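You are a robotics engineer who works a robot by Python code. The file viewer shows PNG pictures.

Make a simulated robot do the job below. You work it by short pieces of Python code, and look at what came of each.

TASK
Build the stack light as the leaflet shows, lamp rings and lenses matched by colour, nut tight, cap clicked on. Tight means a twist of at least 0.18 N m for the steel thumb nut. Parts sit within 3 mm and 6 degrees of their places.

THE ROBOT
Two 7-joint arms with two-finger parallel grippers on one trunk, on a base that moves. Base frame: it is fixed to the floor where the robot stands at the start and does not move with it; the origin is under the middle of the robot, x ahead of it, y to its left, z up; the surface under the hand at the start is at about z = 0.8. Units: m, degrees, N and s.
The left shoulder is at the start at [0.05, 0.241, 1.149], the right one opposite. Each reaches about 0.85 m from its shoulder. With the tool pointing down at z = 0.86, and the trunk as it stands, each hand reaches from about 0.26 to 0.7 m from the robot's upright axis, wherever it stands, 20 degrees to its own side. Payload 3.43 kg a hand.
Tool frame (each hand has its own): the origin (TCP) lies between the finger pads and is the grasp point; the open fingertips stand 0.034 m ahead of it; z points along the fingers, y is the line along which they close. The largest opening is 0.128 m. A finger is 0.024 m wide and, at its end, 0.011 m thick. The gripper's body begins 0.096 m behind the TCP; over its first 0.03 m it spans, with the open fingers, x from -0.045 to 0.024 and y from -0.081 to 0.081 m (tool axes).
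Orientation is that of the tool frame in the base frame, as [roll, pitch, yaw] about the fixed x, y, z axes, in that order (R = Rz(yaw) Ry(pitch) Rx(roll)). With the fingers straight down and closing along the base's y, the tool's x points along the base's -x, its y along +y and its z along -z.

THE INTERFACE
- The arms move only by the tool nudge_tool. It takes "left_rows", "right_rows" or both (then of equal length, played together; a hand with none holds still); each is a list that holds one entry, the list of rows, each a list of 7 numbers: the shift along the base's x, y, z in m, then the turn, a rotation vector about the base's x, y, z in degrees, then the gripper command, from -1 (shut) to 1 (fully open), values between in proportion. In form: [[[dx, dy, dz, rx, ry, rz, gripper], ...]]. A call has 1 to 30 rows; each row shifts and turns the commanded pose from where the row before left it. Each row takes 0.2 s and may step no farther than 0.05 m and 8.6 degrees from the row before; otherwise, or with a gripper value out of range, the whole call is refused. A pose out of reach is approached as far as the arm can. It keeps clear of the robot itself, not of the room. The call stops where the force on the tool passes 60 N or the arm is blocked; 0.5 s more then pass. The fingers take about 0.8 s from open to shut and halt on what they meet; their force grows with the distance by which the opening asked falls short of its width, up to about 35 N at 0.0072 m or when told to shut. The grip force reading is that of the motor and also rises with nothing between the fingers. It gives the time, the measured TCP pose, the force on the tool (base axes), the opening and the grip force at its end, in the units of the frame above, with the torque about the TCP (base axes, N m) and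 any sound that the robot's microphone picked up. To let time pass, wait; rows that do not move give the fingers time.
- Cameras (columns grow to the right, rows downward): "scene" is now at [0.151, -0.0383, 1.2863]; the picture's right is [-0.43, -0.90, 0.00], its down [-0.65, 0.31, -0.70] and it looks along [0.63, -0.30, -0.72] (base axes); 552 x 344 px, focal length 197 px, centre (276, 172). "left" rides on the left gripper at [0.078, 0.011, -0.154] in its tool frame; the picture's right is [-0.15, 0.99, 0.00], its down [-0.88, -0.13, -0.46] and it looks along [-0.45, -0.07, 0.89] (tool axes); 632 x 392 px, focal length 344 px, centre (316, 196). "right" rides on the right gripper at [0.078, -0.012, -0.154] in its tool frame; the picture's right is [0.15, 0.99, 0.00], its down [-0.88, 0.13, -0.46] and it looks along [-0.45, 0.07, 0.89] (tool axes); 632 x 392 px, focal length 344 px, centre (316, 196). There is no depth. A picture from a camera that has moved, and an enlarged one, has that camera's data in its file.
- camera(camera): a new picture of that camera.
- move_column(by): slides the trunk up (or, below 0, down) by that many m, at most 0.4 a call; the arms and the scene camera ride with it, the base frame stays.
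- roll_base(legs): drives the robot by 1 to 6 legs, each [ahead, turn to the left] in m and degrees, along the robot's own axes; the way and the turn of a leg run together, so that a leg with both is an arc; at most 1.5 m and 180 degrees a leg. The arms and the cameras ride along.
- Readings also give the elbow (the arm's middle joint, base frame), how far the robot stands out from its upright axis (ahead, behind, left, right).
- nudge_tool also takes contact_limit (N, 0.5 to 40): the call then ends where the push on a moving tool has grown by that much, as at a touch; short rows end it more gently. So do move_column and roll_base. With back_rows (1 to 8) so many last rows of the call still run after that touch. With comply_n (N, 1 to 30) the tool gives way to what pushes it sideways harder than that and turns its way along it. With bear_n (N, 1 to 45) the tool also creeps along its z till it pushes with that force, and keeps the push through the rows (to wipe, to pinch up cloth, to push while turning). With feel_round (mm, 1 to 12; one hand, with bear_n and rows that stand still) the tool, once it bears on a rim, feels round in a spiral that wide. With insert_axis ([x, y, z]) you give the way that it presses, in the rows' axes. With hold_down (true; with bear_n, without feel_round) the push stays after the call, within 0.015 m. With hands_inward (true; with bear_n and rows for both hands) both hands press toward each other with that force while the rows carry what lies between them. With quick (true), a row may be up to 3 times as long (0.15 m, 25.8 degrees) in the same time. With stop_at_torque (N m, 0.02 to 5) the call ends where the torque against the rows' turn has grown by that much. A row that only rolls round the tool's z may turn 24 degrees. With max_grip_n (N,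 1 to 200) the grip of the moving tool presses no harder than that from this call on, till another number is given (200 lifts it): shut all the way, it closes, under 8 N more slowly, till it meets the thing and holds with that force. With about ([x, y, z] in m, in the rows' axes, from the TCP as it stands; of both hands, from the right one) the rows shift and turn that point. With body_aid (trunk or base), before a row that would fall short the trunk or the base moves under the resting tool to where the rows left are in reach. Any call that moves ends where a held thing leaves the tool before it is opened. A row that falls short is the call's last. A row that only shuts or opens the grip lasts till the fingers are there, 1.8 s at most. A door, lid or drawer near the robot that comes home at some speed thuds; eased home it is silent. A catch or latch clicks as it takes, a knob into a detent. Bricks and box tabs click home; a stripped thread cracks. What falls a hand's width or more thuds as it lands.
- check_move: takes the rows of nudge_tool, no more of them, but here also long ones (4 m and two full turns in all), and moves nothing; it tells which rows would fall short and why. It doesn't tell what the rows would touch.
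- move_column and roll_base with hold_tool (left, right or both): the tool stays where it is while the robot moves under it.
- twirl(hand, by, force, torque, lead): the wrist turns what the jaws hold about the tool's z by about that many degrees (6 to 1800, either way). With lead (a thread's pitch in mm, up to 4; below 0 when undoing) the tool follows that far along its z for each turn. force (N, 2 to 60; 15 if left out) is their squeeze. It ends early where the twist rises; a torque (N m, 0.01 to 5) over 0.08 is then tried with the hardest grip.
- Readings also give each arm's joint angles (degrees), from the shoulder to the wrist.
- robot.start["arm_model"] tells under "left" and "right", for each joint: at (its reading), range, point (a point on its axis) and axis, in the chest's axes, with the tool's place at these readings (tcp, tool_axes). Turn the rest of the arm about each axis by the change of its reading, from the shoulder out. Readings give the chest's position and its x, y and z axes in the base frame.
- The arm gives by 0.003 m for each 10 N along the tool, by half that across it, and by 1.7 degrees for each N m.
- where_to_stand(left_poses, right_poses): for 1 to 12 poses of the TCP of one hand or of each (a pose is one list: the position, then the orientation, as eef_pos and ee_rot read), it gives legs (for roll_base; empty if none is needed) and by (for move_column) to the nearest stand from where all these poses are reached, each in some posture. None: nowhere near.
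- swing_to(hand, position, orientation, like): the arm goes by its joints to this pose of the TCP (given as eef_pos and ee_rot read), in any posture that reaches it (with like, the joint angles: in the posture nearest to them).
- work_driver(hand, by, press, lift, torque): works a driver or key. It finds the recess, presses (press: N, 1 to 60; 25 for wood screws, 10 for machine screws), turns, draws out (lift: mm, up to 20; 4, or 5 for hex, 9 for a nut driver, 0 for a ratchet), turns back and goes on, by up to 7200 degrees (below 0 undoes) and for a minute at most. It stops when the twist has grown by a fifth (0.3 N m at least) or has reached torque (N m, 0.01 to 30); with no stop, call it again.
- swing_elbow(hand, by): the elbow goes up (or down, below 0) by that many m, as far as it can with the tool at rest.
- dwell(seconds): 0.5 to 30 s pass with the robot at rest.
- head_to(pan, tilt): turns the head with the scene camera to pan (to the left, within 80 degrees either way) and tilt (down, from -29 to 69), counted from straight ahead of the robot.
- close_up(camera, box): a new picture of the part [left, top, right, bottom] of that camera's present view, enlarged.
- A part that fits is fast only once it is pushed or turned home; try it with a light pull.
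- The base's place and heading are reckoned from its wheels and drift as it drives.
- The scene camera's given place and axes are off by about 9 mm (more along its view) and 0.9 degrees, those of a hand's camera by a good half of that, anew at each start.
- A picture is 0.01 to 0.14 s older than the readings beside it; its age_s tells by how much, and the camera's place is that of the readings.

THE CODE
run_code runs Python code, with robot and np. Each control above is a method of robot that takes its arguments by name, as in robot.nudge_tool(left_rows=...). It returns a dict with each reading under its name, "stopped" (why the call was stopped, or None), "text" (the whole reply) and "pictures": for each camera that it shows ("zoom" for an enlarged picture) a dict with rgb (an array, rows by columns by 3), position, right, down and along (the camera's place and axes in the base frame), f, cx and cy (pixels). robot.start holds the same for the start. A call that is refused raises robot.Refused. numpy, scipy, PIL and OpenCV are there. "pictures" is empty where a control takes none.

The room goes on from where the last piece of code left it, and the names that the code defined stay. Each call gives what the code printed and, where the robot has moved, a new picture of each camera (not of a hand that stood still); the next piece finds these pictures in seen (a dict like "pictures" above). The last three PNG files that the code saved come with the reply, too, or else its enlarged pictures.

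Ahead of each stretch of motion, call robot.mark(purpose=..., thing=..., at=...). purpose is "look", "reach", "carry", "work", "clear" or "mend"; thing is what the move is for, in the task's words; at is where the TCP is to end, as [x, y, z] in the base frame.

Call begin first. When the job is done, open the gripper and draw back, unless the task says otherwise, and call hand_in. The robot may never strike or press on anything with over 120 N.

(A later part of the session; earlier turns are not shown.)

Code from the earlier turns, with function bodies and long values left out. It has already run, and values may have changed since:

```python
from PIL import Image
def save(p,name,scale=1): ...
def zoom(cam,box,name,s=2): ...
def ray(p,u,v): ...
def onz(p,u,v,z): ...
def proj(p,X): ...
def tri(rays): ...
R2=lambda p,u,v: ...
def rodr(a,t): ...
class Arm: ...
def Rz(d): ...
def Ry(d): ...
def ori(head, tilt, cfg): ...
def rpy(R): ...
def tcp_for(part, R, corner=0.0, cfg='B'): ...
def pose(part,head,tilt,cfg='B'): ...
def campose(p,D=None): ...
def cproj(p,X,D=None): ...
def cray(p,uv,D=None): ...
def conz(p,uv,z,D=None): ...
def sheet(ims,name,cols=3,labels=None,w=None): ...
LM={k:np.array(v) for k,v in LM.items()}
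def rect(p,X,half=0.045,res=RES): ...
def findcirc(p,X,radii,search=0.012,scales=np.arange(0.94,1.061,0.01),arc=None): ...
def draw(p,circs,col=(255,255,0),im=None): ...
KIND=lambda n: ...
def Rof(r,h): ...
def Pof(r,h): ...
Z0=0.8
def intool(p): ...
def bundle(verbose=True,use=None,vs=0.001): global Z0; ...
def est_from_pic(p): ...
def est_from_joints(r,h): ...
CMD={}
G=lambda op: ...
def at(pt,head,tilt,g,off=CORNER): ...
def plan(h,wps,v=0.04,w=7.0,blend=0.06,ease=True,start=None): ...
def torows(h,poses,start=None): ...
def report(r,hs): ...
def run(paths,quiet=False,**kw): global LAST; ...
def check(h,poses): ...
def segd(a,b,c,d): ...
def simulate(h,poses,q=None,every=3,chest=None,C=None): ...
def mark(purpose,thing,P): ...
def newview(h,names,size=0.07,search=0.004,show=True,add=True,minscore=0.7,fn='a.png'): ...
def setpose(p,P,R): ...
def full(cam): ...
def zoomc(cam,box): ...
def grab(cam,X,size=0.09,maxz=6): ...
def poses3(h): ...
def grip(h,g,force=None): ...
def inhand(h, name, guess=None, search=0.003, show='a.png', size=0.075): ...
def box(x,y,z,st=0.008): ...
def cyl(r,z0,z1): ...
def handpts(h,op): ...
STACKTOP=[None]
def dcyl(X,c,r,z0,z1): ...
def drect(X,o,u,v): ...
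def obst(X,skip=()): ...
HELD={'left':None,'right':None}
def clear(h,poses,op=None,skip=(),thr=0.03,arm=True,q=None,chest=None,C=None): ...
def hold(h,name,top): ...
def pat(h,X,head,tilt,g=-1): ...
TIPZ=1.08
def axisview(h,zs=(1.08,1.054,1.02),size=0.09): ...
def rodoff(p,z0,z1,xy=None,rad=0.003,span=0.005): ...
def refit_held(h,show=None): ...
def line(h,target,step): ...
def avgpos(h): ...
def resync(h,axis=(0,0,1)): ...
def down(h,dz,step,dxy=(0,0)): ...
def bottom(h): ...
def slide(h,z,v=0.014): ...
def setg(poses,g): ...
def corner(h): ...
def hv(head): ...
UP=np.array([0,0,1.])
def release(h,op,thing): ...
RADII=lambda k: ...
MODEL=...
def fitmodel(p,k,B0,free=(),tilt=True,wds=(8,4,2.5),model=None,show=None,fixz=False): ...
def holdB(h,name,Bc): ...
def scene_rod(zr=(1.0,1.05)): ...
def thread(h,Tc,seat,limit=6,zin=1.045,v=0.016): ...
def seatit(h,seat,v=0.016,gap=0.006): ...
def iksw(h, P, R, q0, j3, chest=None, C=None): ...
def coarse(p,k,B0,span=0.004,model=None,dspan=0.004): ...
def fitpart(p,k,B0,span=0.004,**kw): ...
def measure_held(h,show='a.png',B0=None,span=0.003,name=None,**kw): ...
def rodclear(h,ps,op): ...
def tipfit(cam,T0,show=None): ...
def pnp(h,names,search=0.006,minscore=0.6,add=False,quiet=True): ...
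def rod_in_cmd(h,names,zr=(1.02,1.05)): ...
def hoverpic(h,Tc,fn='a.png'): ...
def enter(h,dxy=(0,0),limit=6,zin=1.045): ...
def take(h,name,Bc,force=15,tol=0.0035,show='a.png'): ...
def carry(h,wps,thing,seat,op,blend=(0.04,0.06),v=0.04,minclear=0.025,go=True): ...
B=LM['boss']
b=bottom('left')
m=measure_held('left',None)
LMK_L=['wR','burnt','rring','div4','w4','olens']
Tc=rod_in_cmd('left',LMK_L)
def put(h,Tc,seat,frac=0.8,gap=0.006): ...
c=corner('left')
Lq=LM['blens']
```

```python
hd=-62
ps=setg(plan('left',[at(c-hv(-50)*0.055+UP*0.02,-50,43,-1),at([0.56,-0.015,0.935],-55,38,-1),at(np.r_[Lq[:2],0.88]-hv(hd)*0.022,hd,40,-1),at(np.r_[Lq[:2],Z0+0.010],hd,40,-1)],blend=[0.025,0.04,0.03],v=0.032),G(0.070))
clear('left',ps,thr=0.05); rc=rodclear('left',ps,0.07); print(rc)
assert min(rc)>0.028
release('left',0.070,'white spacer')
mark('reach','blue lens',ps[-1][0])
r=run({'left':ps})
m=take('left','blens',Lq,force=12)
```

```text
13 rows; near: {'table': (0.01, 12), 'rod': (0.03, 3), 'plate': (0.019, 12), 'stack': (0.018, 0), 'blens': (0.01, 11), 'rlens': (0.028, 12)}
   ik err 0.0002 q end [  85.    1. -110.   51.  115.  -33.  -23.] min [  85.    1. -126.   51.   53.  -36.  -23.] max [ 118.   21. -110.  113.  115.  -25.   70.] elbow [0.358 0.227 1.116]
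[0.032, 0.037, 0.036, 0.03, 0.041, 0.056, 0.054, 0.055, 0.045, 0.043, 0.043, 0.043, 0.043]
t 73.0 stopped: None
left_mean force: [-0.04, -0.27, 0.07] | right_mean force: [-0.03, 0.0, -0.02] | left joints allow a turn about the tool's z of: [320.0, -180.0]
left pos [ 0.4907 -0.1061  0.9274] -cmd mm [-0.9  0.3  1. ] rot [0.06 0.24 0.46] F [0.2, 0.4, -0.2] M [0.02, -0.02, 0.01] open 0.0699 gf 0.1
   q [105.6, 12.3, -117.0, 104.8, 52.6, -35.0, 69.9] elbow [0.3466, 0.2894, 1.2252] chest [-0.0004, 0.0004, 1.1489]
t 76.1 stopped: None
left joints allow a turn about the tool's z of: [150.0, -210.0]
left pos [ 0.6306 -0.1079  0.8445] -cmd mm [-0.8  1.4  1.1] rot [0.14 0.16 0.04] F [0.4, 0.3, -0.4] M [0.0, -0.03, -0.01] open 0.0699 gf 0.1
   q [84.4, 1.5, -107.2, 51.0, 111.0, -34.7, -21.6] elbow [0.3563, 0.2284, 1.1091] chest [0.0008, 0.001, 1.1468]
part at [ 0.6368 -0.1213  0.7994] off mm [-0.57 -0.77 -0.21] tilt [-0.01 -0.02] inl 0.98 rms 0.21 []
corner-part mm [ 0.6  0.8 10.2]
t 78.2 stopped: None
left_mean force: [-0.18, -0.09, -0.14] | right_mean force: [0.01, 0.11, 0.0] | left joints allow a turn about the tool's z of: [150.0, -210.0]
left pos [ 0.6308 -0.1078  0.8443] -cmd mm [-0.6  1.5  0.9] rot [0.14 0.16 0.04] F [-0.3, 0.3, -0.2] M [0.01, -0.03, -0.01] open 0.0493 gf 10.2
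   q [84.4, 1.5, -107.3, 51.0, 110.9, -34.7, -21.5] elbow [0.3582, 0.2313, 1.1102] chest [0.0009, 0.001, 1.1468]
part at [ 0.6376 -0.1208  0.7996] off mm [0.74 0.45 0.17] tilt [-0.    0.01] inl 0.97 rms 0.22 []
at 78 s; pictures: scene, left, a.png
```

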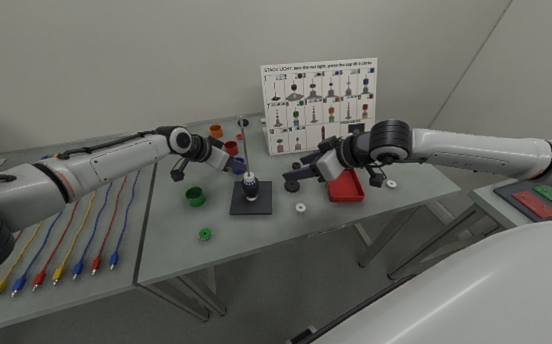

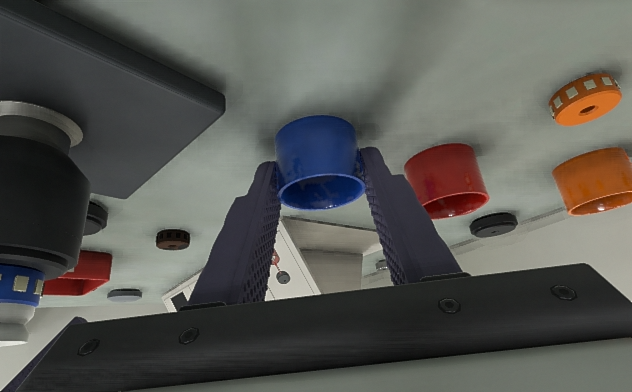

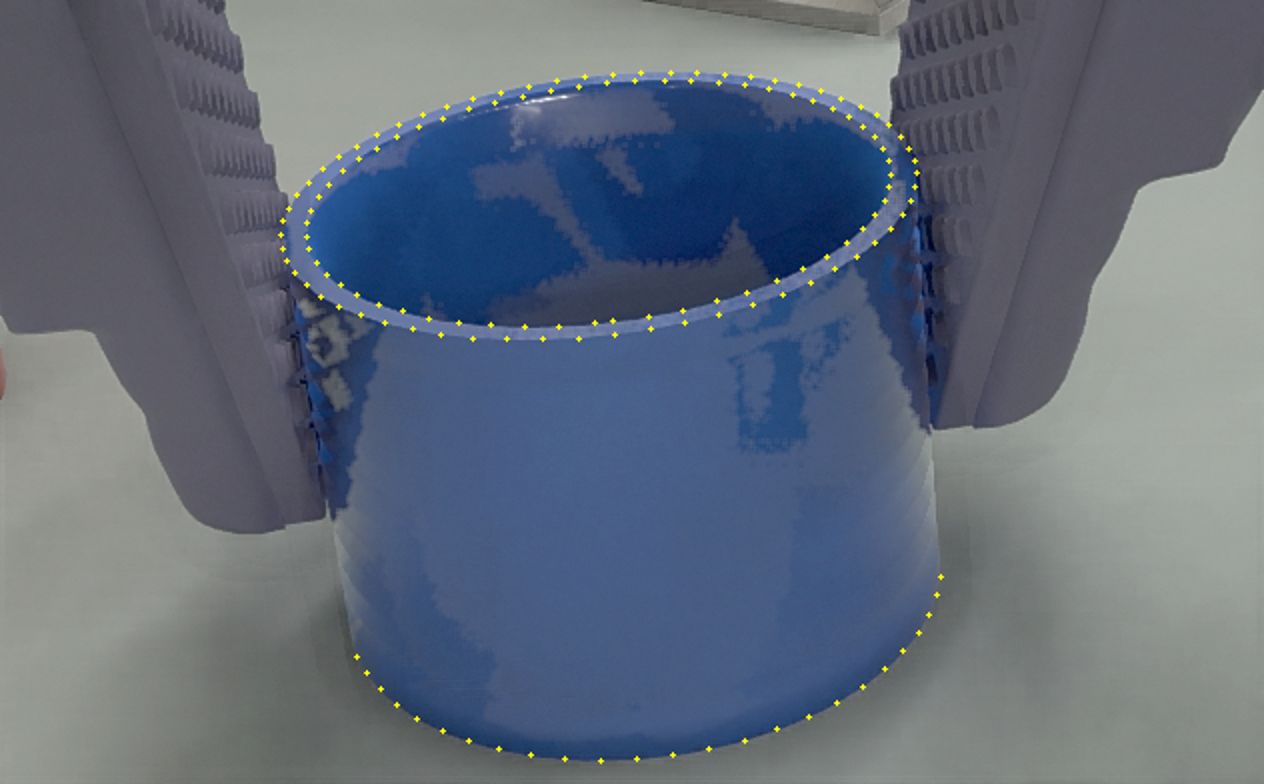

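```python
full('left'); pn=zoomc('left',[265,205,405,292]); Image.fromarray(draw(pn,[])[::-1,::-1]).resize((1264,784),Image.LANCZOS).save('b.png')
B=LM['boss']; b=bottom('left')
ps=plan('left',[pat('left',b+[0,0.003,0.07],-62,40),pat('left',[0.60,-0.085,1.125],-55,40),pat('left',[B[0],B[1],1.125],-50,40),pat('left',[B[0],B[1],1.09],-50,40)],blend=[0.04,0.05,0.03],v=0.04,ease=True)
ps=plan('left',[pat('left',b+[0,0.003,0.07],-62,40),pat('left',[0.60,-0.085,1.125],-55,40),pat('left',[B[0],B[1],1.13],-50,40),pat('left',[B[0],B[1],0.886],-50,40)],blend=[0.04,0.05,0.035],v=0.03)
clear('left',ps,op=0.05,thr=0.04); print(rodclear('left',ps,0.05))
print([tuple(((P+R@HELD['left']['off']-np.r_[B[:2],1.08])*1000).round(0).tolist()) for P,R,g in ps])
```

```text
24 rows; near: {'table': (0.022, 0), 'rod': (0.022, 23), 'plate': (0.031, 0), 'stack': (0.011, 23), 'rlens': (0.036, 0), 'part-rod': (0.022, 23), 'part-plate': (0.035, 0), 'part-stack': (0.001, 23)}
   ik err 0.0002 q end [ 117.    4. -127.  101.   69.  -25.   67.] min [  86.    2. -127.   53.   69.  -56.  -20.] max [ 131.   12. -101.  101.  117.  -25.   67.] elbow [0.332 0.248 1.279]
[0.043, 0.043, 0.043, 0.041, 0.039, 0.037, 0.046, 0.061, 0.06, 0.062, 0.072, 0.069, 0.061, 0.059, 0.048, 0.027, 0.022, 0.022, 0.022, 0.022, 0.022, 0.022, 0.022, 0.022]
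[(135.0, -2.0, -269.0), (135.0, -1.0, -245.0), (134.0, 1.0, -215.0), (132.0, 4.0, -186.0), (128.0, 7.0, -157.0), (123.0, 11.0, -128.0), (119.0, 15.0, -99.0), (115.0, 19.0, -70.0), (111.0, 22.0, -41.0), (106.0, 26.0, -12.0), (99.0, 29.0, 17.0), (81.0, 26.0, 39.0), (54.0, 18.0, 47.0), (26.0, 9.0, 48.0), (4.0, 1.0, 34.0), (0.0, 0.0, 5.0), (0.0, 0.0, -25.0), (0.0, 0.0, -54.0), (0.0, 0.0, -84.0), (0.0, 0.0, -114.0), (0.0, 0.0, -143.0), (0.0, 0.0, -169.0), (0.0, 0.0, -186.0), (0.0, 0.0, -194.0)]
at 78 s; pictures: b.png
```

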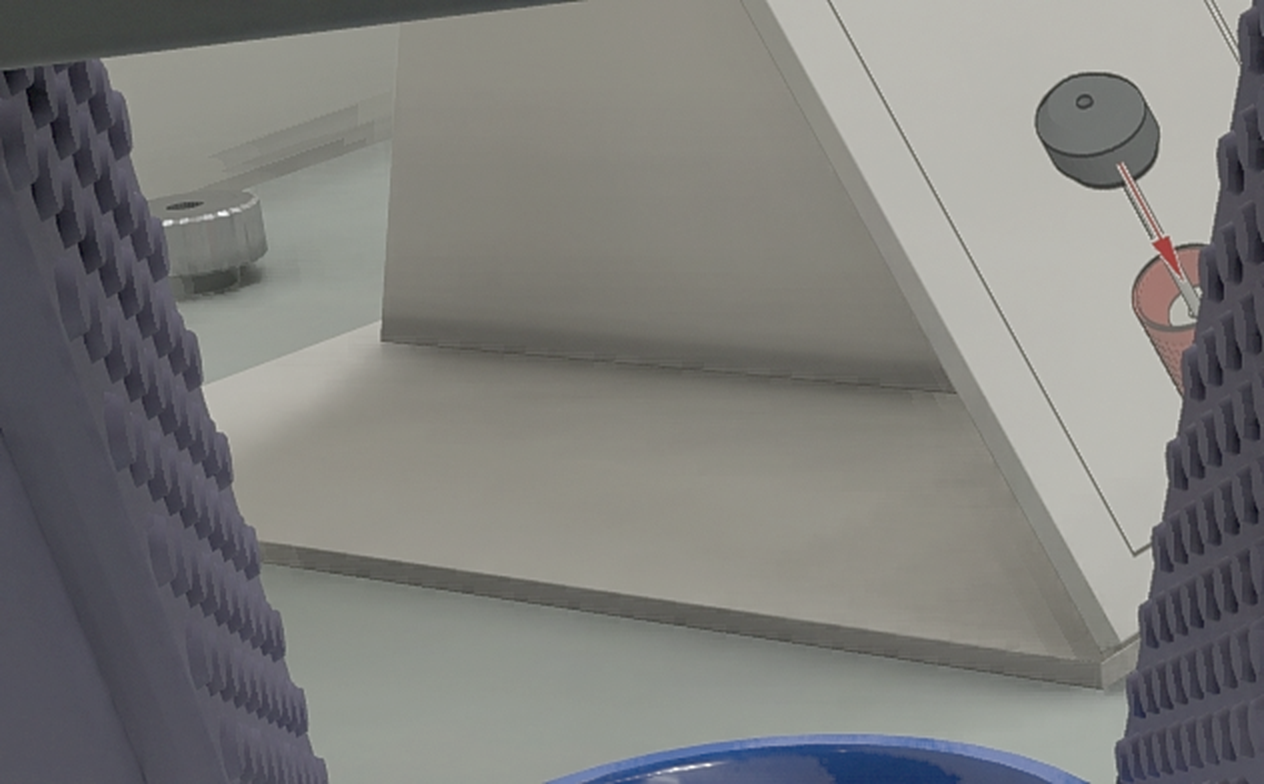

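```python
mark('carry','blue lens onto the divider',pat('left',[B[0],B[1],0.8735],-50,40)[0])
r=run({'left':ps})
MODEL['below']=[[.02497,.012,'near'],[.02497,.004,'near']]
def lenscheck(h,divbottom,fn='a.png'):
    m=measure_held(h,None); holdB(h,HELD[h]['name'],m['B'])
    X=np.r_[LM['boss'][:2],divbottom]; p=grab(h,X+[0,0,0.012],0.055)
    md=fitpart(p,'div',X,0.003,model=[[.02497,.012,'near'],[.02497,.004,'near'],[.0223,.0148,'near']],tilt=False)
    print('divider seen at',md['B'],'off nominal',((md['B']-X)*1000).round(2),'inl',md['inl'])
    ro=rodoff(grab(h,np.r_[X[:2],m['B'][2]+0.055],0.05),m['B'][2]+0.05,m['B'][2]+0.07); print('rod side',round(ro['off']*1000,2),ro['n'],round(ro['score'],2))
    d0=avgpos(h)-CMD[h]['P']; print('readings',(d0*1000).round(1),'lens-nominal axis',((m['B']-X)*1000).round(2))
    sheet([m['im'],md['im']],fn,cols=2,w=800); return m,md
m,md=lenscheck('left',0.8615); x=pnp('left',['wN','burnt','rlens','oring','olens','rring','wR'])
```

```text
t 83.6 stopped: None
left joints allow a turn about the tool's z of: [320.0, -180.0]
left pos [ 0.4934 -0.1093  0.9306] -cmd mm [-0.3 -0.9  0.8] rot [ 0.2   0.07 -0.04] F [-1.0, -0.6, 0.7] M [-0.02, -0.02, -0.01] open 0.0489 gf 9.9
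   q [118.4, 3.3, -128.3, 100.9, 69.1, -24.0, 68.1] elbow [0.3278, 0.2425, 1.289] chest [-0.0016, -0.0006, 1.149]
part at [ 0.5018 -0.1182  0.886 ] off mm [-0.26  0.25  0.02] tilt [0.05 0.11] inl 0.92 rms 0.25 []
divider seen at [ 0.5015 -0.1181  0.8621] off nominal [-0.55  0.38  0.57] inl 0.82
rod side -0.05 [0.7955 0.606  0.    ] 0.99
readings [-0.8 -0.8  0.7] lens-nominal axis [-0.26  0.25 24.52]
used ['wN', 'rlens', 'oring', 'olens', 'rring', 'wR'] readings [-0.8 -0.8  0.7] true-cmd: rot [ 0.12 -0.04 -0.09] mm [-0.12  0.05  0.17]
at 84 s; pictures: scene, left, a.png
```

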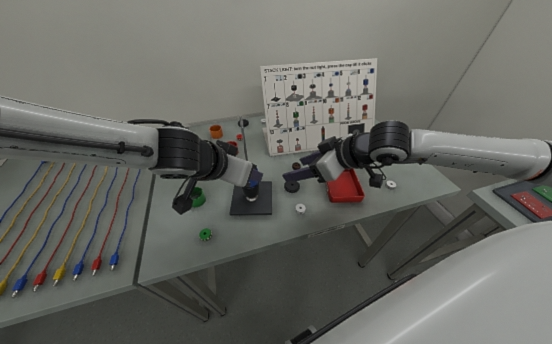

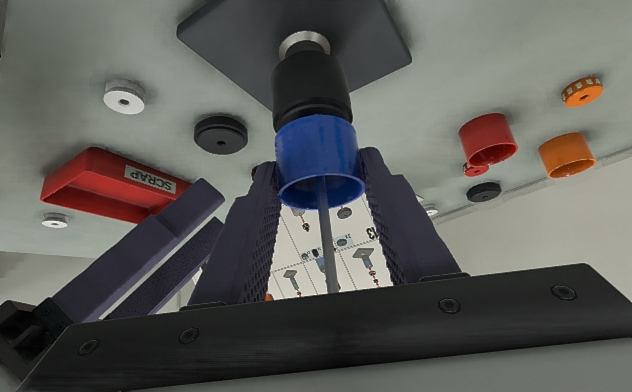

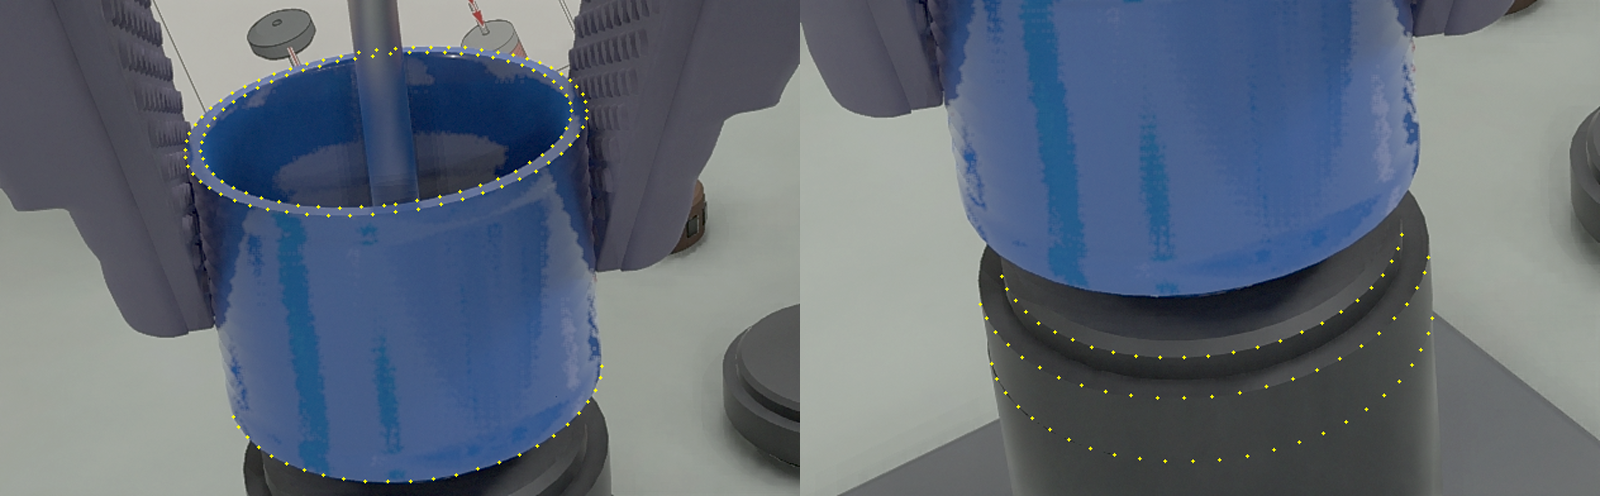

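```python
def seatlens(h,seat,dxy=(0,0)):
    c=CMD[h]; b=bottom(h); P1=c['P']+np.r_[dxy,0]
    zs=[b[2]-0.004]+list(np.arange(b[2]-0.007,seat-0.004,-0.002))
    r=run({h:[(P1+[0,0,z-b[2]],c['R'],c['g']) for z in zs]},contact_limit=4)
    if r['stopped']: resync(h)
    m=measure_held(h,None); print('seat error mm',round((m['B'][2]-seat)*1000,2))
    p=grab(h,bottom(h)+[0,0,.005],0.085); Image.fromarray(draw(p,[])[::-1,::-1]).resize((948,588)).save('a.png'); scene_rod((1.03,1.05))
seatlens('left',0.8735)
```

```text
t 85.6 stopped: stopped in row 6 (left hand): the force on the tool changed by as much as was asked; the commanded pose now lies on the row's line, as far along as the tool got
left joints allow a turn about the tool's z of: [310.0, -180.0] | stopped in row 6 (left hand): the force on the tool changed by as much as was asked; the commanded pose now lies on the row's line, as far along as the tool got
left pos [ 0.4928 -0.1093  0.9177] -cmd mm [-0.9 -0.9  2.9] rot [ 0.2   0.07 -0.04] F [0.1, -0.6, 0.5] M [0.03, 0.0, 0.02] open 0.0489 gf 9.7
   q [116.0, 3.4, -128.1, 100.5, 65.6, -24.8, 69.8] elbow [0.3348, 0.2441, 1.277] chest [-0.0016, -0.0006, 1.149]
resync by [-0.7 -1.1  2.6]
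part at [ 0.5018 -0.1183  0.8736] off mm [ 0.03 -0.06 -0.01] tilt [0.1  0.22] inl 0.92 rms 0.25 []
seat error mm 0.14
scene rod offset mm 0.15 0.94
at 86 s; pictures: scene, left, a.png
```

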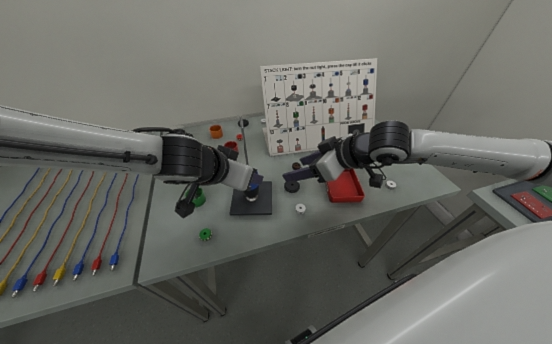

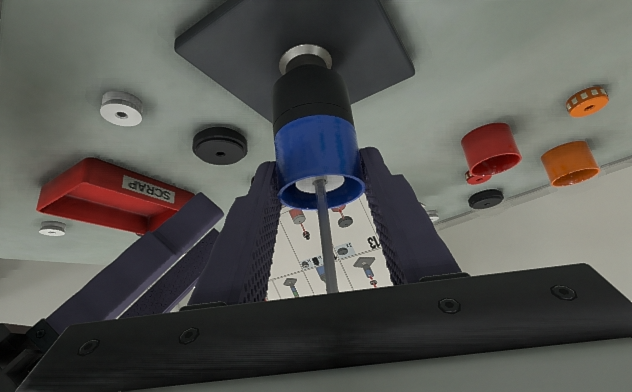

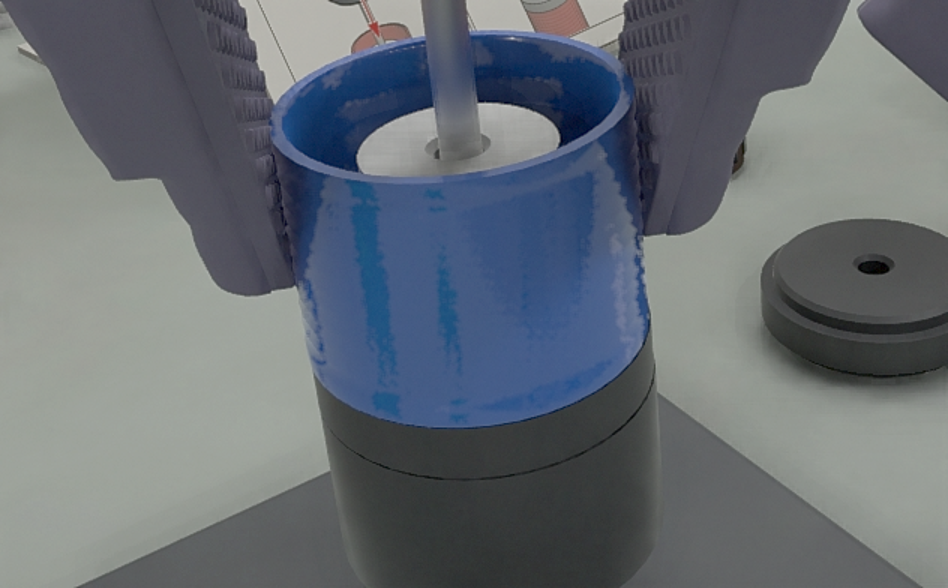

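```python
STACKTOP[0]=0.9095
HELD['left']=None
c=corner('left'); Gq=LM['gring']
for hd in(-30,-40):
    psL=setg(plan('left',[at(c-hv(-50)*0.065+UP*0.012,-50,41,-1),at(np.r_[Gq[:2],0.865],hd,45,-1)],blend=[0.025],v=0.03),G(0.072))
    q=clear('left',psL,thr=0.04); print(rodclear('left',psL,0.072))
    clear('left',setg(plan('left',[at(np.r_[Gq[:2],0.803],hd,45,-1)],start=dict(zip('PRg',psL[-1]))),G(0.05)),q=q)
m=measure_held('right',None,np.r_[LM['div3'][:2],Z0],name='div3'); Dc=m['B']
psR=setg(plan('right',[at(Dc+[0,0,0.005],25,45,0)],v=0.02),CMD['right']['g']); clear('right',psR,thr=0.04)
```

```text
8 rows; near: {'rod': (0.033, 0), 'stack': (0.011, 0)}
   ik err 0.0001 q end [ 107.   30. -127.  134.   28.  -57.  101.] min [ 107.    6. -128.  103.   28.  -57.   72.] max [ 117.   30. -125.  134.   62.  -26.  101.] elbow [0.317 0.381 1.218]
[0.033, 0.036, 0.052, 0.068, 0.085, 0.102, 0.114, 0.12]
5 rows; near: {'table': (0.003, 4), 'gring': (0.01, 4)}
   ik err 0.0002 q end [  96.   28. -130.  129.   16.  -58.  104.] min [  96.   28. -130.  129.   16.  -58.  102.] max [ 105.   30. -127.  133.   26.  -57.  104.] elbow [0.329 0.373 1.166]
8 rows; near: {'rod': (0.033, 0), 'stack': (0.011, 0)}
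   ik err 0.0002 q end [ 108.   36. -129.  132.   27.  -44.   90.] min [ 108.    6. -129.  103.   27.  -44.   72.] max [ 117.   36. -126.  132.   62.  -26.   90.] elbow [0.3   0.408 1.219]
[0.033, 0.037, 0.053, 0.07, 0.09, 0.108, 0.121, 0.127]
5 rows; near: {'table': (0.003, 4), 'gring': (0.009, 3)}
   ik err 0.0002 q end [  96.   35. -130.  127.   15.  -45.   93.] min [  96.   35. -130.  127.   15.  -45.   90.] max [ 107.   36. -129.  132.   25.  -44.   93.] elbow [0.312 0.404 1.165]
part at [ 0.4884 -0.2471  0.7999] off mm [-0.11  0.49  0.28] tilt [-0.13 -0.04] inl 0.9 rms 0.25 []
6 rows; near: {'table': (0.005, 5), 'plate': (0.01, 5), 'tray': (0.024, 5), 'wN': (0.032, 5), 'div3': (0.011, 5), 'burnt': (0.031, 5)}
   ik err 0.0002 q end [  25.   71.  -48.  124. -140.   42. -146.] min [  25.   71.  -48.  124. -140.   42. -147.] max [  31.   77.  -44.  130. -129.   47. -146.] elbow [ 0.109 -0.53   1.051]
at 86 s; pictures: 428_zoom.png
```

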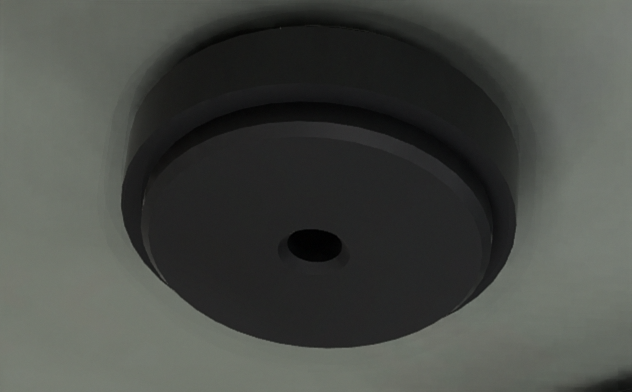

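```python
release('left',0.072,'blue lens')
psL=psL[:5]+setg(psL[5:],G(0.05))
mark('reach','black divider',psR[-1][0])
r=run({'left':psL,'right':psR})
m=take('right','div3',Dc)
```

```text
t 86.4 stopped: None
left_mean force: [-0.14, -0.11, 0.2] | right_mean force: [0.05, -0.33, 0.13] | left joints allow a turn about the tool's z of: [310.0, -180.0]
left pos [ 0.4928 -0.1093  0.9176] -cmd mm [-0.9 -0.9  0.2] rot [ 0.2   0.07 -0.04] F [0.5, -0.3, 0.6] M [-0.01, -0.02, -0.03] open 0.072 gf 0.0
   q [116.0, 3.4, -128.1, 100.5, 65.6, -24.8, 69.8] elbow [0.3348, 0.2441, 1.277] chest [-0.0016, -0.0006, 1.149]
t 89.0 stopped: None
left joints allow a turn about the tool's z of: [290.0, -180.0] | right joints allow a turn about the tool's z of: [310.0, -30.0]
left pos [0.4304 0.0457 0.8969] -cmd mm [-0.2  2.1 -0.6] rot [0.01 0.12 0.13] F [-0.9, 0.3, 0.5] M [-0.01, -0.01, 0.01] open 0.0568 gf 0.0
   q [108.6, 35.8, -128.9, 133.0, 27.1, -44.4, 90.2] elbow [0.3019, 0.4129, 1.2215] chest [0.0002, 0.0005, 1.1476]
right pos [ 0.4744 -0.253   0.8374] -cmd mm [ 0.1  0.7 -0. ] rot [0.13 0.06 0.04] F [-0.4, 0.2, 0.1] M [-0.01, 0.0, 0.02] open 0.0723 gf 0.1
   q [25.2, 71.5, -47.9, 124.4, -139.5, 42.4, -145.8] elbow [0.1104, -0.5296, 1.0512] chest [0.0002, 0.0005, 1.1476]
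part at [ 0.4874 -0.2474  0.7996] off mm [-1.02 -0.24  0.01] tilt [-0.14 -0.08] inl 0.95 rms 0.24 []
corner-part mm [1.  0.2 5.3]
t 91.0 stopped: None
left_mean force: [0.09, -0.04, 0.0] | right_mean force: [0.3, 0.03, 0.06] | right joints allow a turn about the tool's z of: [310.0, -30.0]
right pos [ 0.4744 -0.2531  0.8374] -cmd mm [ 0.1  0.6 -0. ] rot [ 0.06  0.03 -0.03] F [1.0, 0.1, -0.8] M [0.02, 0.02, -0.03] open 0.0478 gf 13.7
   q [25.2, 71.5, -47.9, 124.4, -139.6, 42.4, -145.8] elbow [0.1104, -0.5296, 1.0512] chest [0.0002, 0.0005, 1.1476]
part at [ 0.4879 -0.2473  0.7998] off mm [0.55 0.06 0.18] tilt [0.27 0.19] inl 0.9 rms 0.24 []
at 91 s; pictures: scene, right, left, a.png
```

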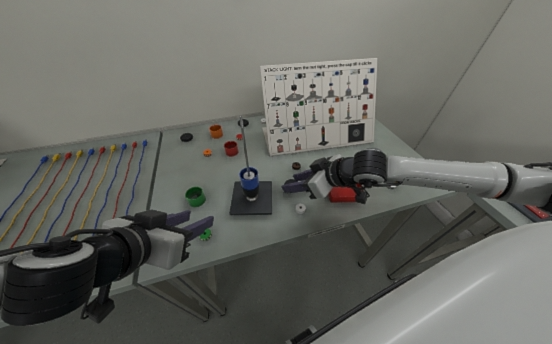

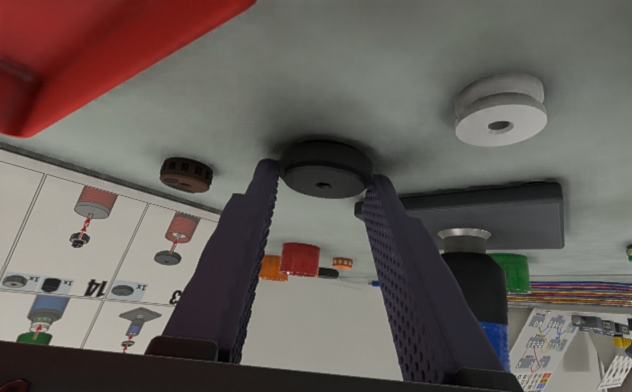

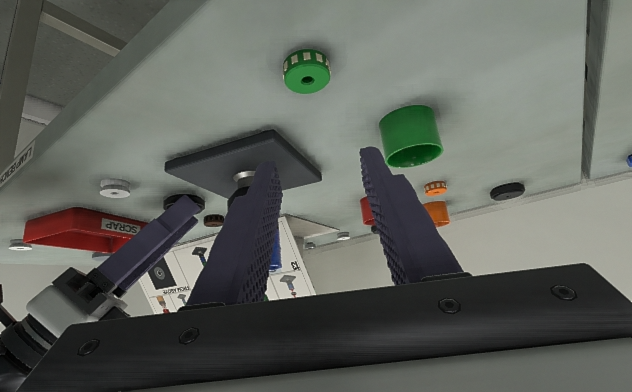

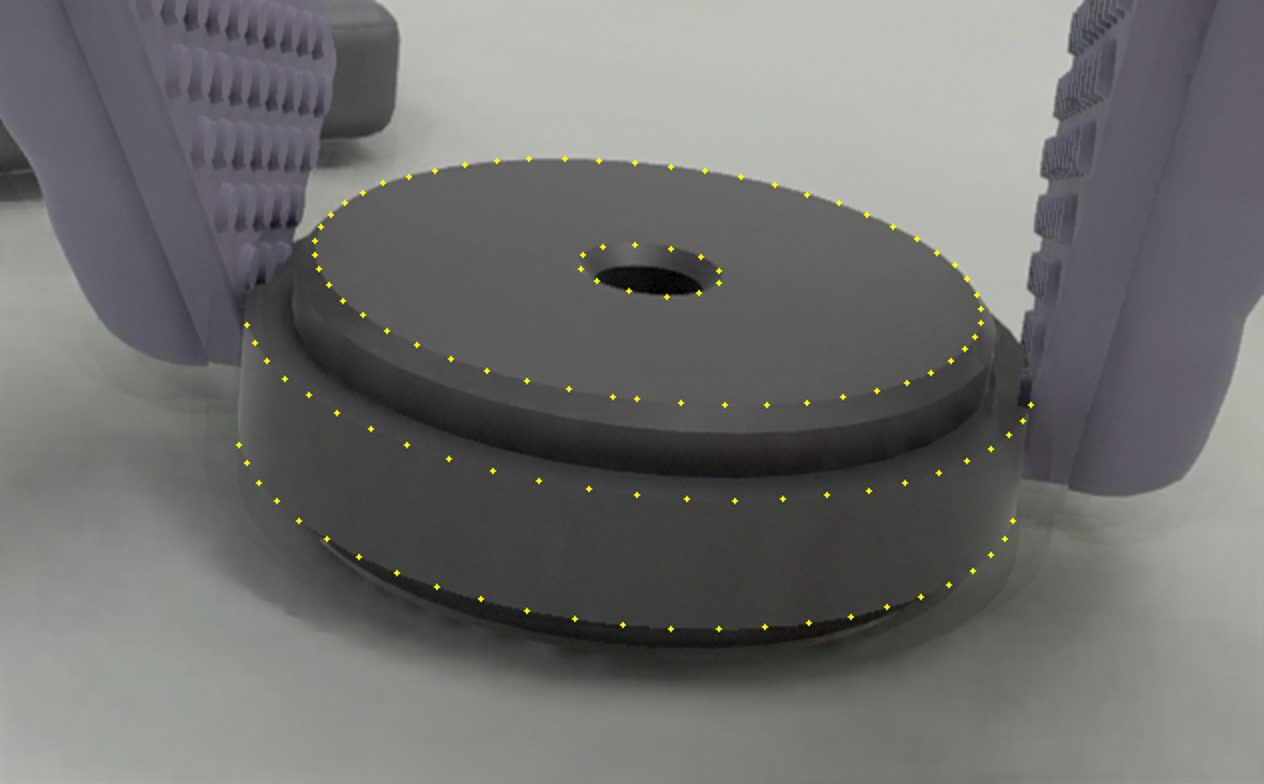

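```python
B=LM['boss']; b=bottom('right')
ps=carry('right',[pat('right',b+[0.005,0,0.07],25,45),pat('right',[0.515,-0.235,1.125],28,45),pat('right',[B[0],B[1],TIPZ+0.012],30,45)],'black divider onto the rod',0.9055,0.048,blend=(0.04,0.05))
m=measure_held('right',None); holdB('right','div3',m['B'])
LMK_R=['olens','rlens','oring','rring','glens','div2','div4']
Tc=rod_in_cmd('right',LMK_R); hoverpic('right',Tc)
```

```text
13 rows; near: {'table': (0.021, 0), 'rod': (0.023, 11), 'plate': (0.026, 0), 'part-rod': (0.019, 11)}
   ik err 0.0002 q end [  78.   43.  -44.  122. -109.   93. -142.] min [  27.   43.  -47.  117. -137.   44. -157.] max [  78.   75.  -34.  130. -100.   93. -142.] elbow [ 0.285 -0.441  1.114]
rod [0.088, 0.087, 0.086, 0.084, 0.082, 0.08, 0.079, 0.08, 0.077, 0.047, 0.028, 0.023, 0.027]
t 94.1 stopped: None
right joints allow a turn about the tool's z of: [320.0, -30.0]
right pos [ 0.4883 -0.1257  1.1298] -cmd mm [-0.8  0.3  0.2] rot [-0.17  0.02 -0.24] F [0.0, 0.4, -0.6] M [-0.02, 0.0, 0.03] open 0.0478 gf 13.0
   q [78.6, 42.7, -44.3, 122.1, -109.0, 93.4, -141.3] elbow [0.2857, -0.44, 1.1155] chest [0.0002, 0.0004, 1.1476]
part at [ 0.5024 -0.1182  1.0919] off mm [ 0.32  0.22 -0.13] tilt [0.33 0.16] inl 0.9 rms 0.25 []
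used ['olens', 'rlens', 'oring', 'rring', 'glens', 'div2', 'div4'] readings [-0.6  0.8  0.2] true-cmd: rot [-0.16 -0.01 -0.13] mm [-0.36  0.35  0.4 ]
rod side offset 0.55 score 0.98 tip-nominal mm [ 0.01  0.27 -0.39] PART-TIP mm [ 0.3  -0.05 12.26]
at 94 s; pictures: scene, right, a.png
```

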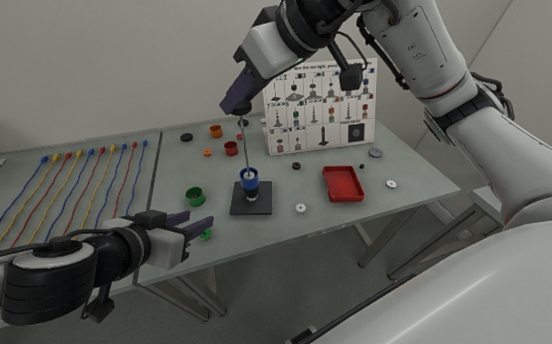

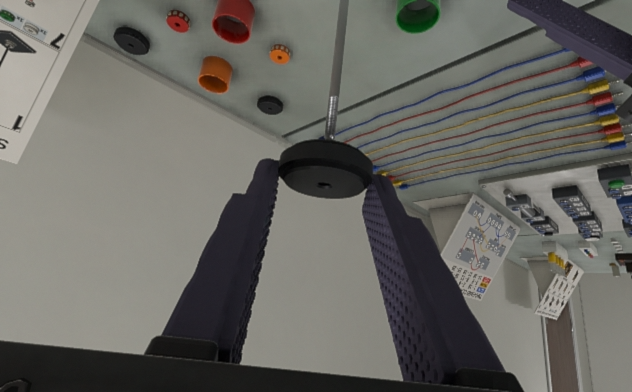

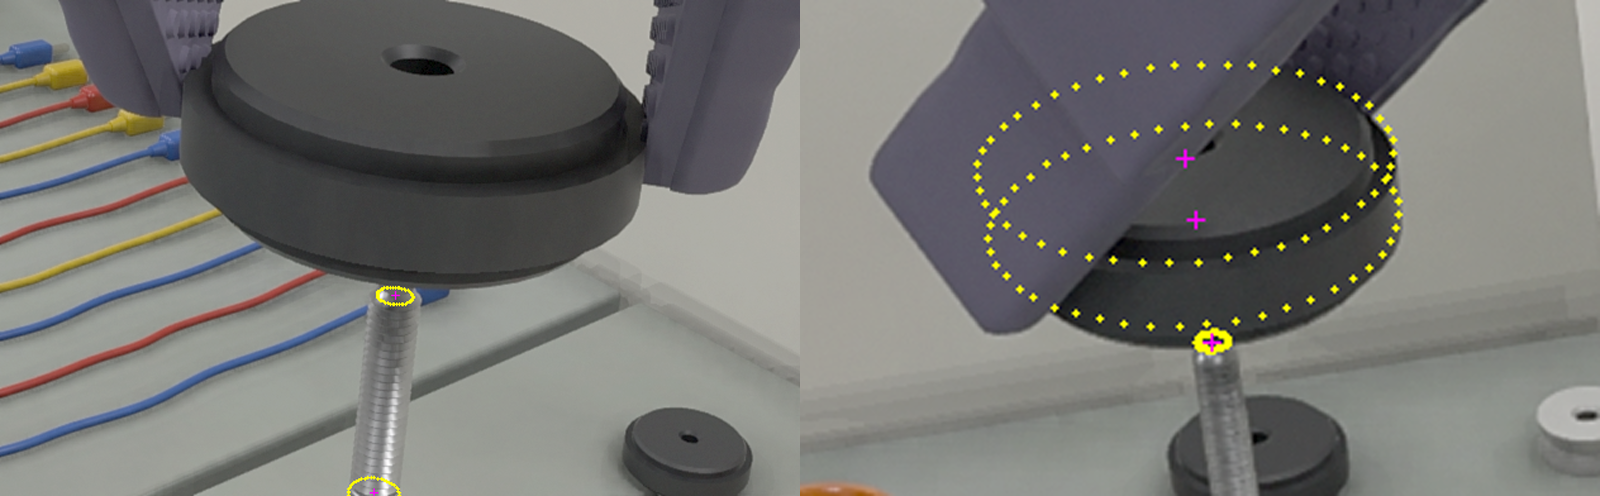

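```python
put('right',Tc,0.9055,frac=0,gap=0.007)
```

```text
in: F [0.8, 1.5, -0.3] pos-cmd [ 0.2  0.5 -0.4]
part at [ 0.5024 -0.1182  1.0454] off mm [-0.02 -0.02 -0.01] tilt [0.3  0.15] inl 0.91 rms 0.25 []
slid: [-2.0, 2.3, 0.6]
t 101.1 stopped: stopped in row 6 (right hand): the force on the tool changed by as much as was asked; the commanded pose now lies on the row's line, as far along as the tool got
right joints allow a turn about the tool's z of: [360.0, -40.0] | stopped in row 6 (right hand): the force on the tool changed by as much as was asked; the commanded pose now lies on the row's line, as far along as the tool got
right pos [ 0.489  -0.1251  0.9434] -cmd mm [-0.1  0.9  4.1] rot [-0.01 -0.12 -0.17] F [-1.1, 0.4, 0.3] M [0.0, 0.0, 0.02] open 0.0478 gf 13.2
   q [52.6, 51.0, -55.9, 129.2, -134.1, 71.0, -140.2] elbow [0.2206, -0.472, 1.0301] chest [0.0001, 0.0005, 1.1475]
resync by [-0.3  1.1  4.4]
bottom [ 0.5024 -0.1182  0.9059] seat expected 0.9055
part at [ 0.5024 -0.1182  0.9059] off mm [ 0.04  0.03 -0.  ] tilt [0.1  0.42] inl 0.92 rms 0.24 []
seat error mm 0.41
scene rod offset mm 0.12 0.91
at 101 s; pictures: scene, right, a.png
```

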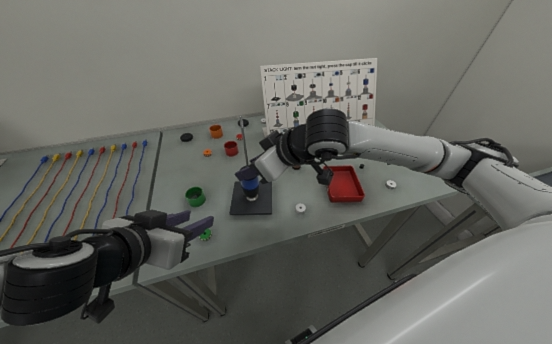

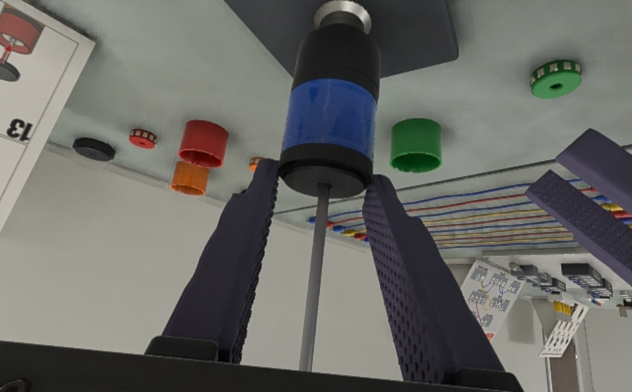

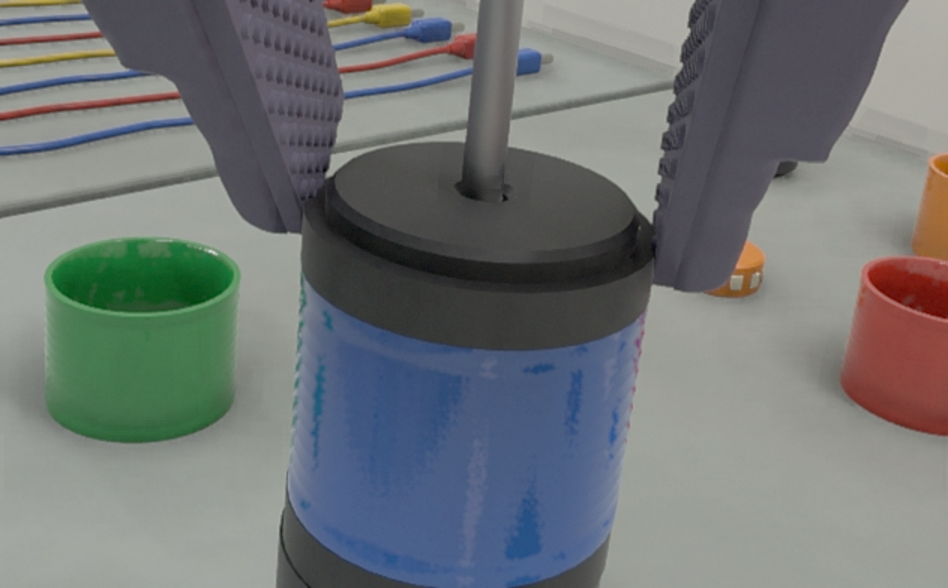

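```python
STACKTOP[0]=0.9215; HELD['right']=None
c=corner('right'); W=LM['wN']
for hd in(30,40):
    psR=setg(plan('right',[at(c-hv(30)*0.06+UP*0.002,30,45,-1),at(np.r_[W[:2],0.855],hd,45,-1)],blend=[0.025],v=0.03),G(0.070))
    q=clear('right',psR,thr=0.04); check('right',psR)
    clear('right',setg(plan('right',[at(np.r_[W[:2],0.803],hd,45,-1)],start=dict(zip('PRg',psR[-1]))),G(0.05)),q=q)
m=measure_held('left',None,np.r_[LM['gring'][:2],Z0],name='gring'); Gc=m['B']
psL=setg(plan('left',[at(Gc+[0,0,0.0025],-40,45,0)],v=0.02),CMD['left']['g']); clear('left',psL,thr=0.04)
```

```text
8 rows; near: {'rod': (0.032, 0), 'stack': (0.01, 0)}
   ik err 0.0338 q end [  31.   90.  -56.  140. -142.   38. -136.] min [  31.   53.  -56.  131. -142.   38. -140.] max [  52.   90.  -53.  140. -133.   71. -136.] elbow [ 0.069 -0.551  1.137]
8 rows: every row is in reach
5 rows; near: {'table': (0.003, 4), 'wN': (0.011, 4)}
   ik err 0.0248 q end [  25.   84.  -61.  138. -155.   35. -131.] min [  25.   84.  -61.  138. -155.   35. -135.] max [  30.   89.  -57.  140. -144.   37. -131.] elbow [ 0.079 -0.547  1.108]
8 rows; near: {'rod': (0.032, 0), 'stack': (0.01, 0)}
   ik err 0.0094 q end [  33.   92.  -57.  138. -121.   29. -162.] min [  33.   53.  -57.  131. -133.   29. -162.] max [  52.   92.  -53.  140. -121.   70. -139.] elbow [ 0.064 -0.551  1.146]
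8 rows: every row is in reach
5 rows; near: {'table': (0.003, 4), 'wN': (0.011, 3)}
   ik err 0.0002 q end [  28.   87.  -62.  133. -134.   25. -156.] min [  28.   87.  -62.  133. -134.   25. -161.] max [  33.   91.  -58.  137. -123.   29. -156.] elbow [ 0.076 -0.549  1.12 ]
part at [0.4429 0.0328 0.7989] off mm [ 0.4  -0.81 -0.75] tilt [0.15 0.12] inl 0.97 rms 0.23 []
6 rows; near: {'table': (0.002, 5), 'gring': (0.009, 4)}
   ik err 0.0002 q end [  96.   34. -130.  127.   14.  -46.   93.] min [  96.   34. -130.  127.   14.  -46.   90.] max [ 107.   35. -129.  132.   26.  -45.   93.] elbow [0.315 0.403 1.163]
at 101 s; pictures: scene, 469_zoom.png
```

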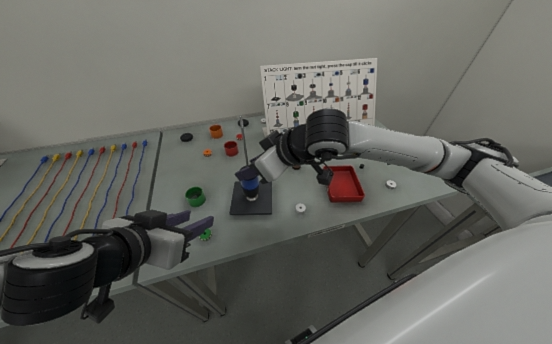

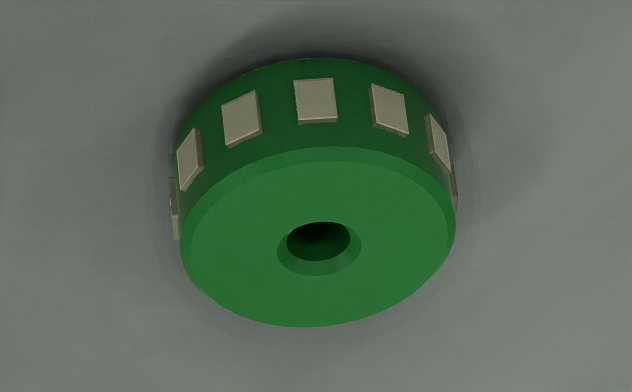

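```python
psR=setg(plan('right',[at(c-hv(30)*0.058+UP*0.002,30,45,-1),at(np.r_[W[:2],0.852]+hv(40)*0.015,40,45,-1)],blend=[0.025],v=0.03),G(0.070))
clear('right',psR,thr=0.04)
psR=psR[:5]+setg(psR[5:],G(0.05))
release('right',0.070,'black divider')
mark('reach','green lamp ring',psL[-1][0])
r=run({'left':psL,'right':psR})
m=take('left','gring',Gc)
```

```text
8 rows; near: {'rod': (0.032, 0), 'stack': (0.01, 0)}
   ik err 0.001 q end [  34.   87.  -57.  136. -122.   33. -161.] min [  34.   53.  -57.  131. -133.   33. -161.] max [  52.   87.  -53.  140. -122.   71. -139.] elbow [ 0.077 -0.55   1.127]
t 101.9 stopped: None
left_mean force: [0.04, -0.03, -0.17] | right_mean force: [-0.72, 0.2, 0.01] | right joints allow a turn about the tool's z of: [360.0, -40.0]
right pos [ 0.4894 -0.1257  0.9425] -cmd mm [ 0.3  0.3 -1.2] rot [-0.12 -0.07 -0.14] F [-0.7, 0.7, -0.7] M [0.01, 0.03, -0.01] open 0.0696 gf 0.1
   q [52.6, 51.1, -55.9, 129.0, -133.9, 70.9, -140.5] elbow [0.2206, -0.472, 1.0301] chest [0.0002, 0.0005, 1.1476]
t 104.0 stopped: None
left joints allow a turn about the tool's z of: [290.0, -180.0] | right joints allow a turn about the tool's z of: [330.0, -10.0]
left pos [0.4319 0.0424 0.8361] -cmd mm [ 0.9 -0.4  2.2] rot [-0.12 -0.03  0.13] F [0.3, -0.8, -1.0] M [-0.01, 0.0, -0.02] open 0.0498 gf 0.0
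   q [94.0, 36.1, -126.9, 127.7, 16.0, -46.4, 89.5] elbow [0.3084, 0.4086, 1.1532] chest [-0.0001, -0.0012, 1.1464]
right pos [ 0.4046 -0.2315  0.8836] -cmd mm [ 0.5 -1.4 -0.9] rot [-0.1  -0.21 -0.21] F [0.0, 0.7, -0.3] M [-0.03, 0.0, -0.04] open 0.0495 gf 0.4
   q [34.9, 87.4, -57.2, 136.4, -122.1, 32.6, -160.7] elbow [0.0748, -0.552, 1.1259] chest [-0.0001, -0.0012, 1.1464]
part at [0.4423 0.0329 0.7986] off mm [-0.66  0.12 -1.08] tilt [0.18 0.16] inl 0.98 rms 0.03 []
corner-part mm [ 0.7 -0.1  2.8]
t 105.7 stopped: None
left_mean force: [0.09, 0.23, 0.02] | right_mean force: [0.07, -0.22, 0.13] | left joints allow a turn about the tool's z of: [290.0, -180.0]
left pos [0.4306 0.0432 0.8334] -cmd mm [-0.4  0.4 -0.5] rot [-0.05  0.05  0.03] F [-0.5, -0.5, -0.3] M [0.04, 0.03, 0.03] open 0.0271 gf 13.7
   q [93.9, 36.1, -126.8, 127.6, 16.0, -46.4, 89.5] elbow [0.3084, 0.4086, 1.1532] chest [-0.0001, -0.0012, 1.1464]
part at [0.4426 0.033  0.7992] off mm [0.35 0.13 0.61] tilt [0.16 0.13] inl 0.95 rms 0.21 []
at 106 s; pictures: scene, right, left, a.png
```

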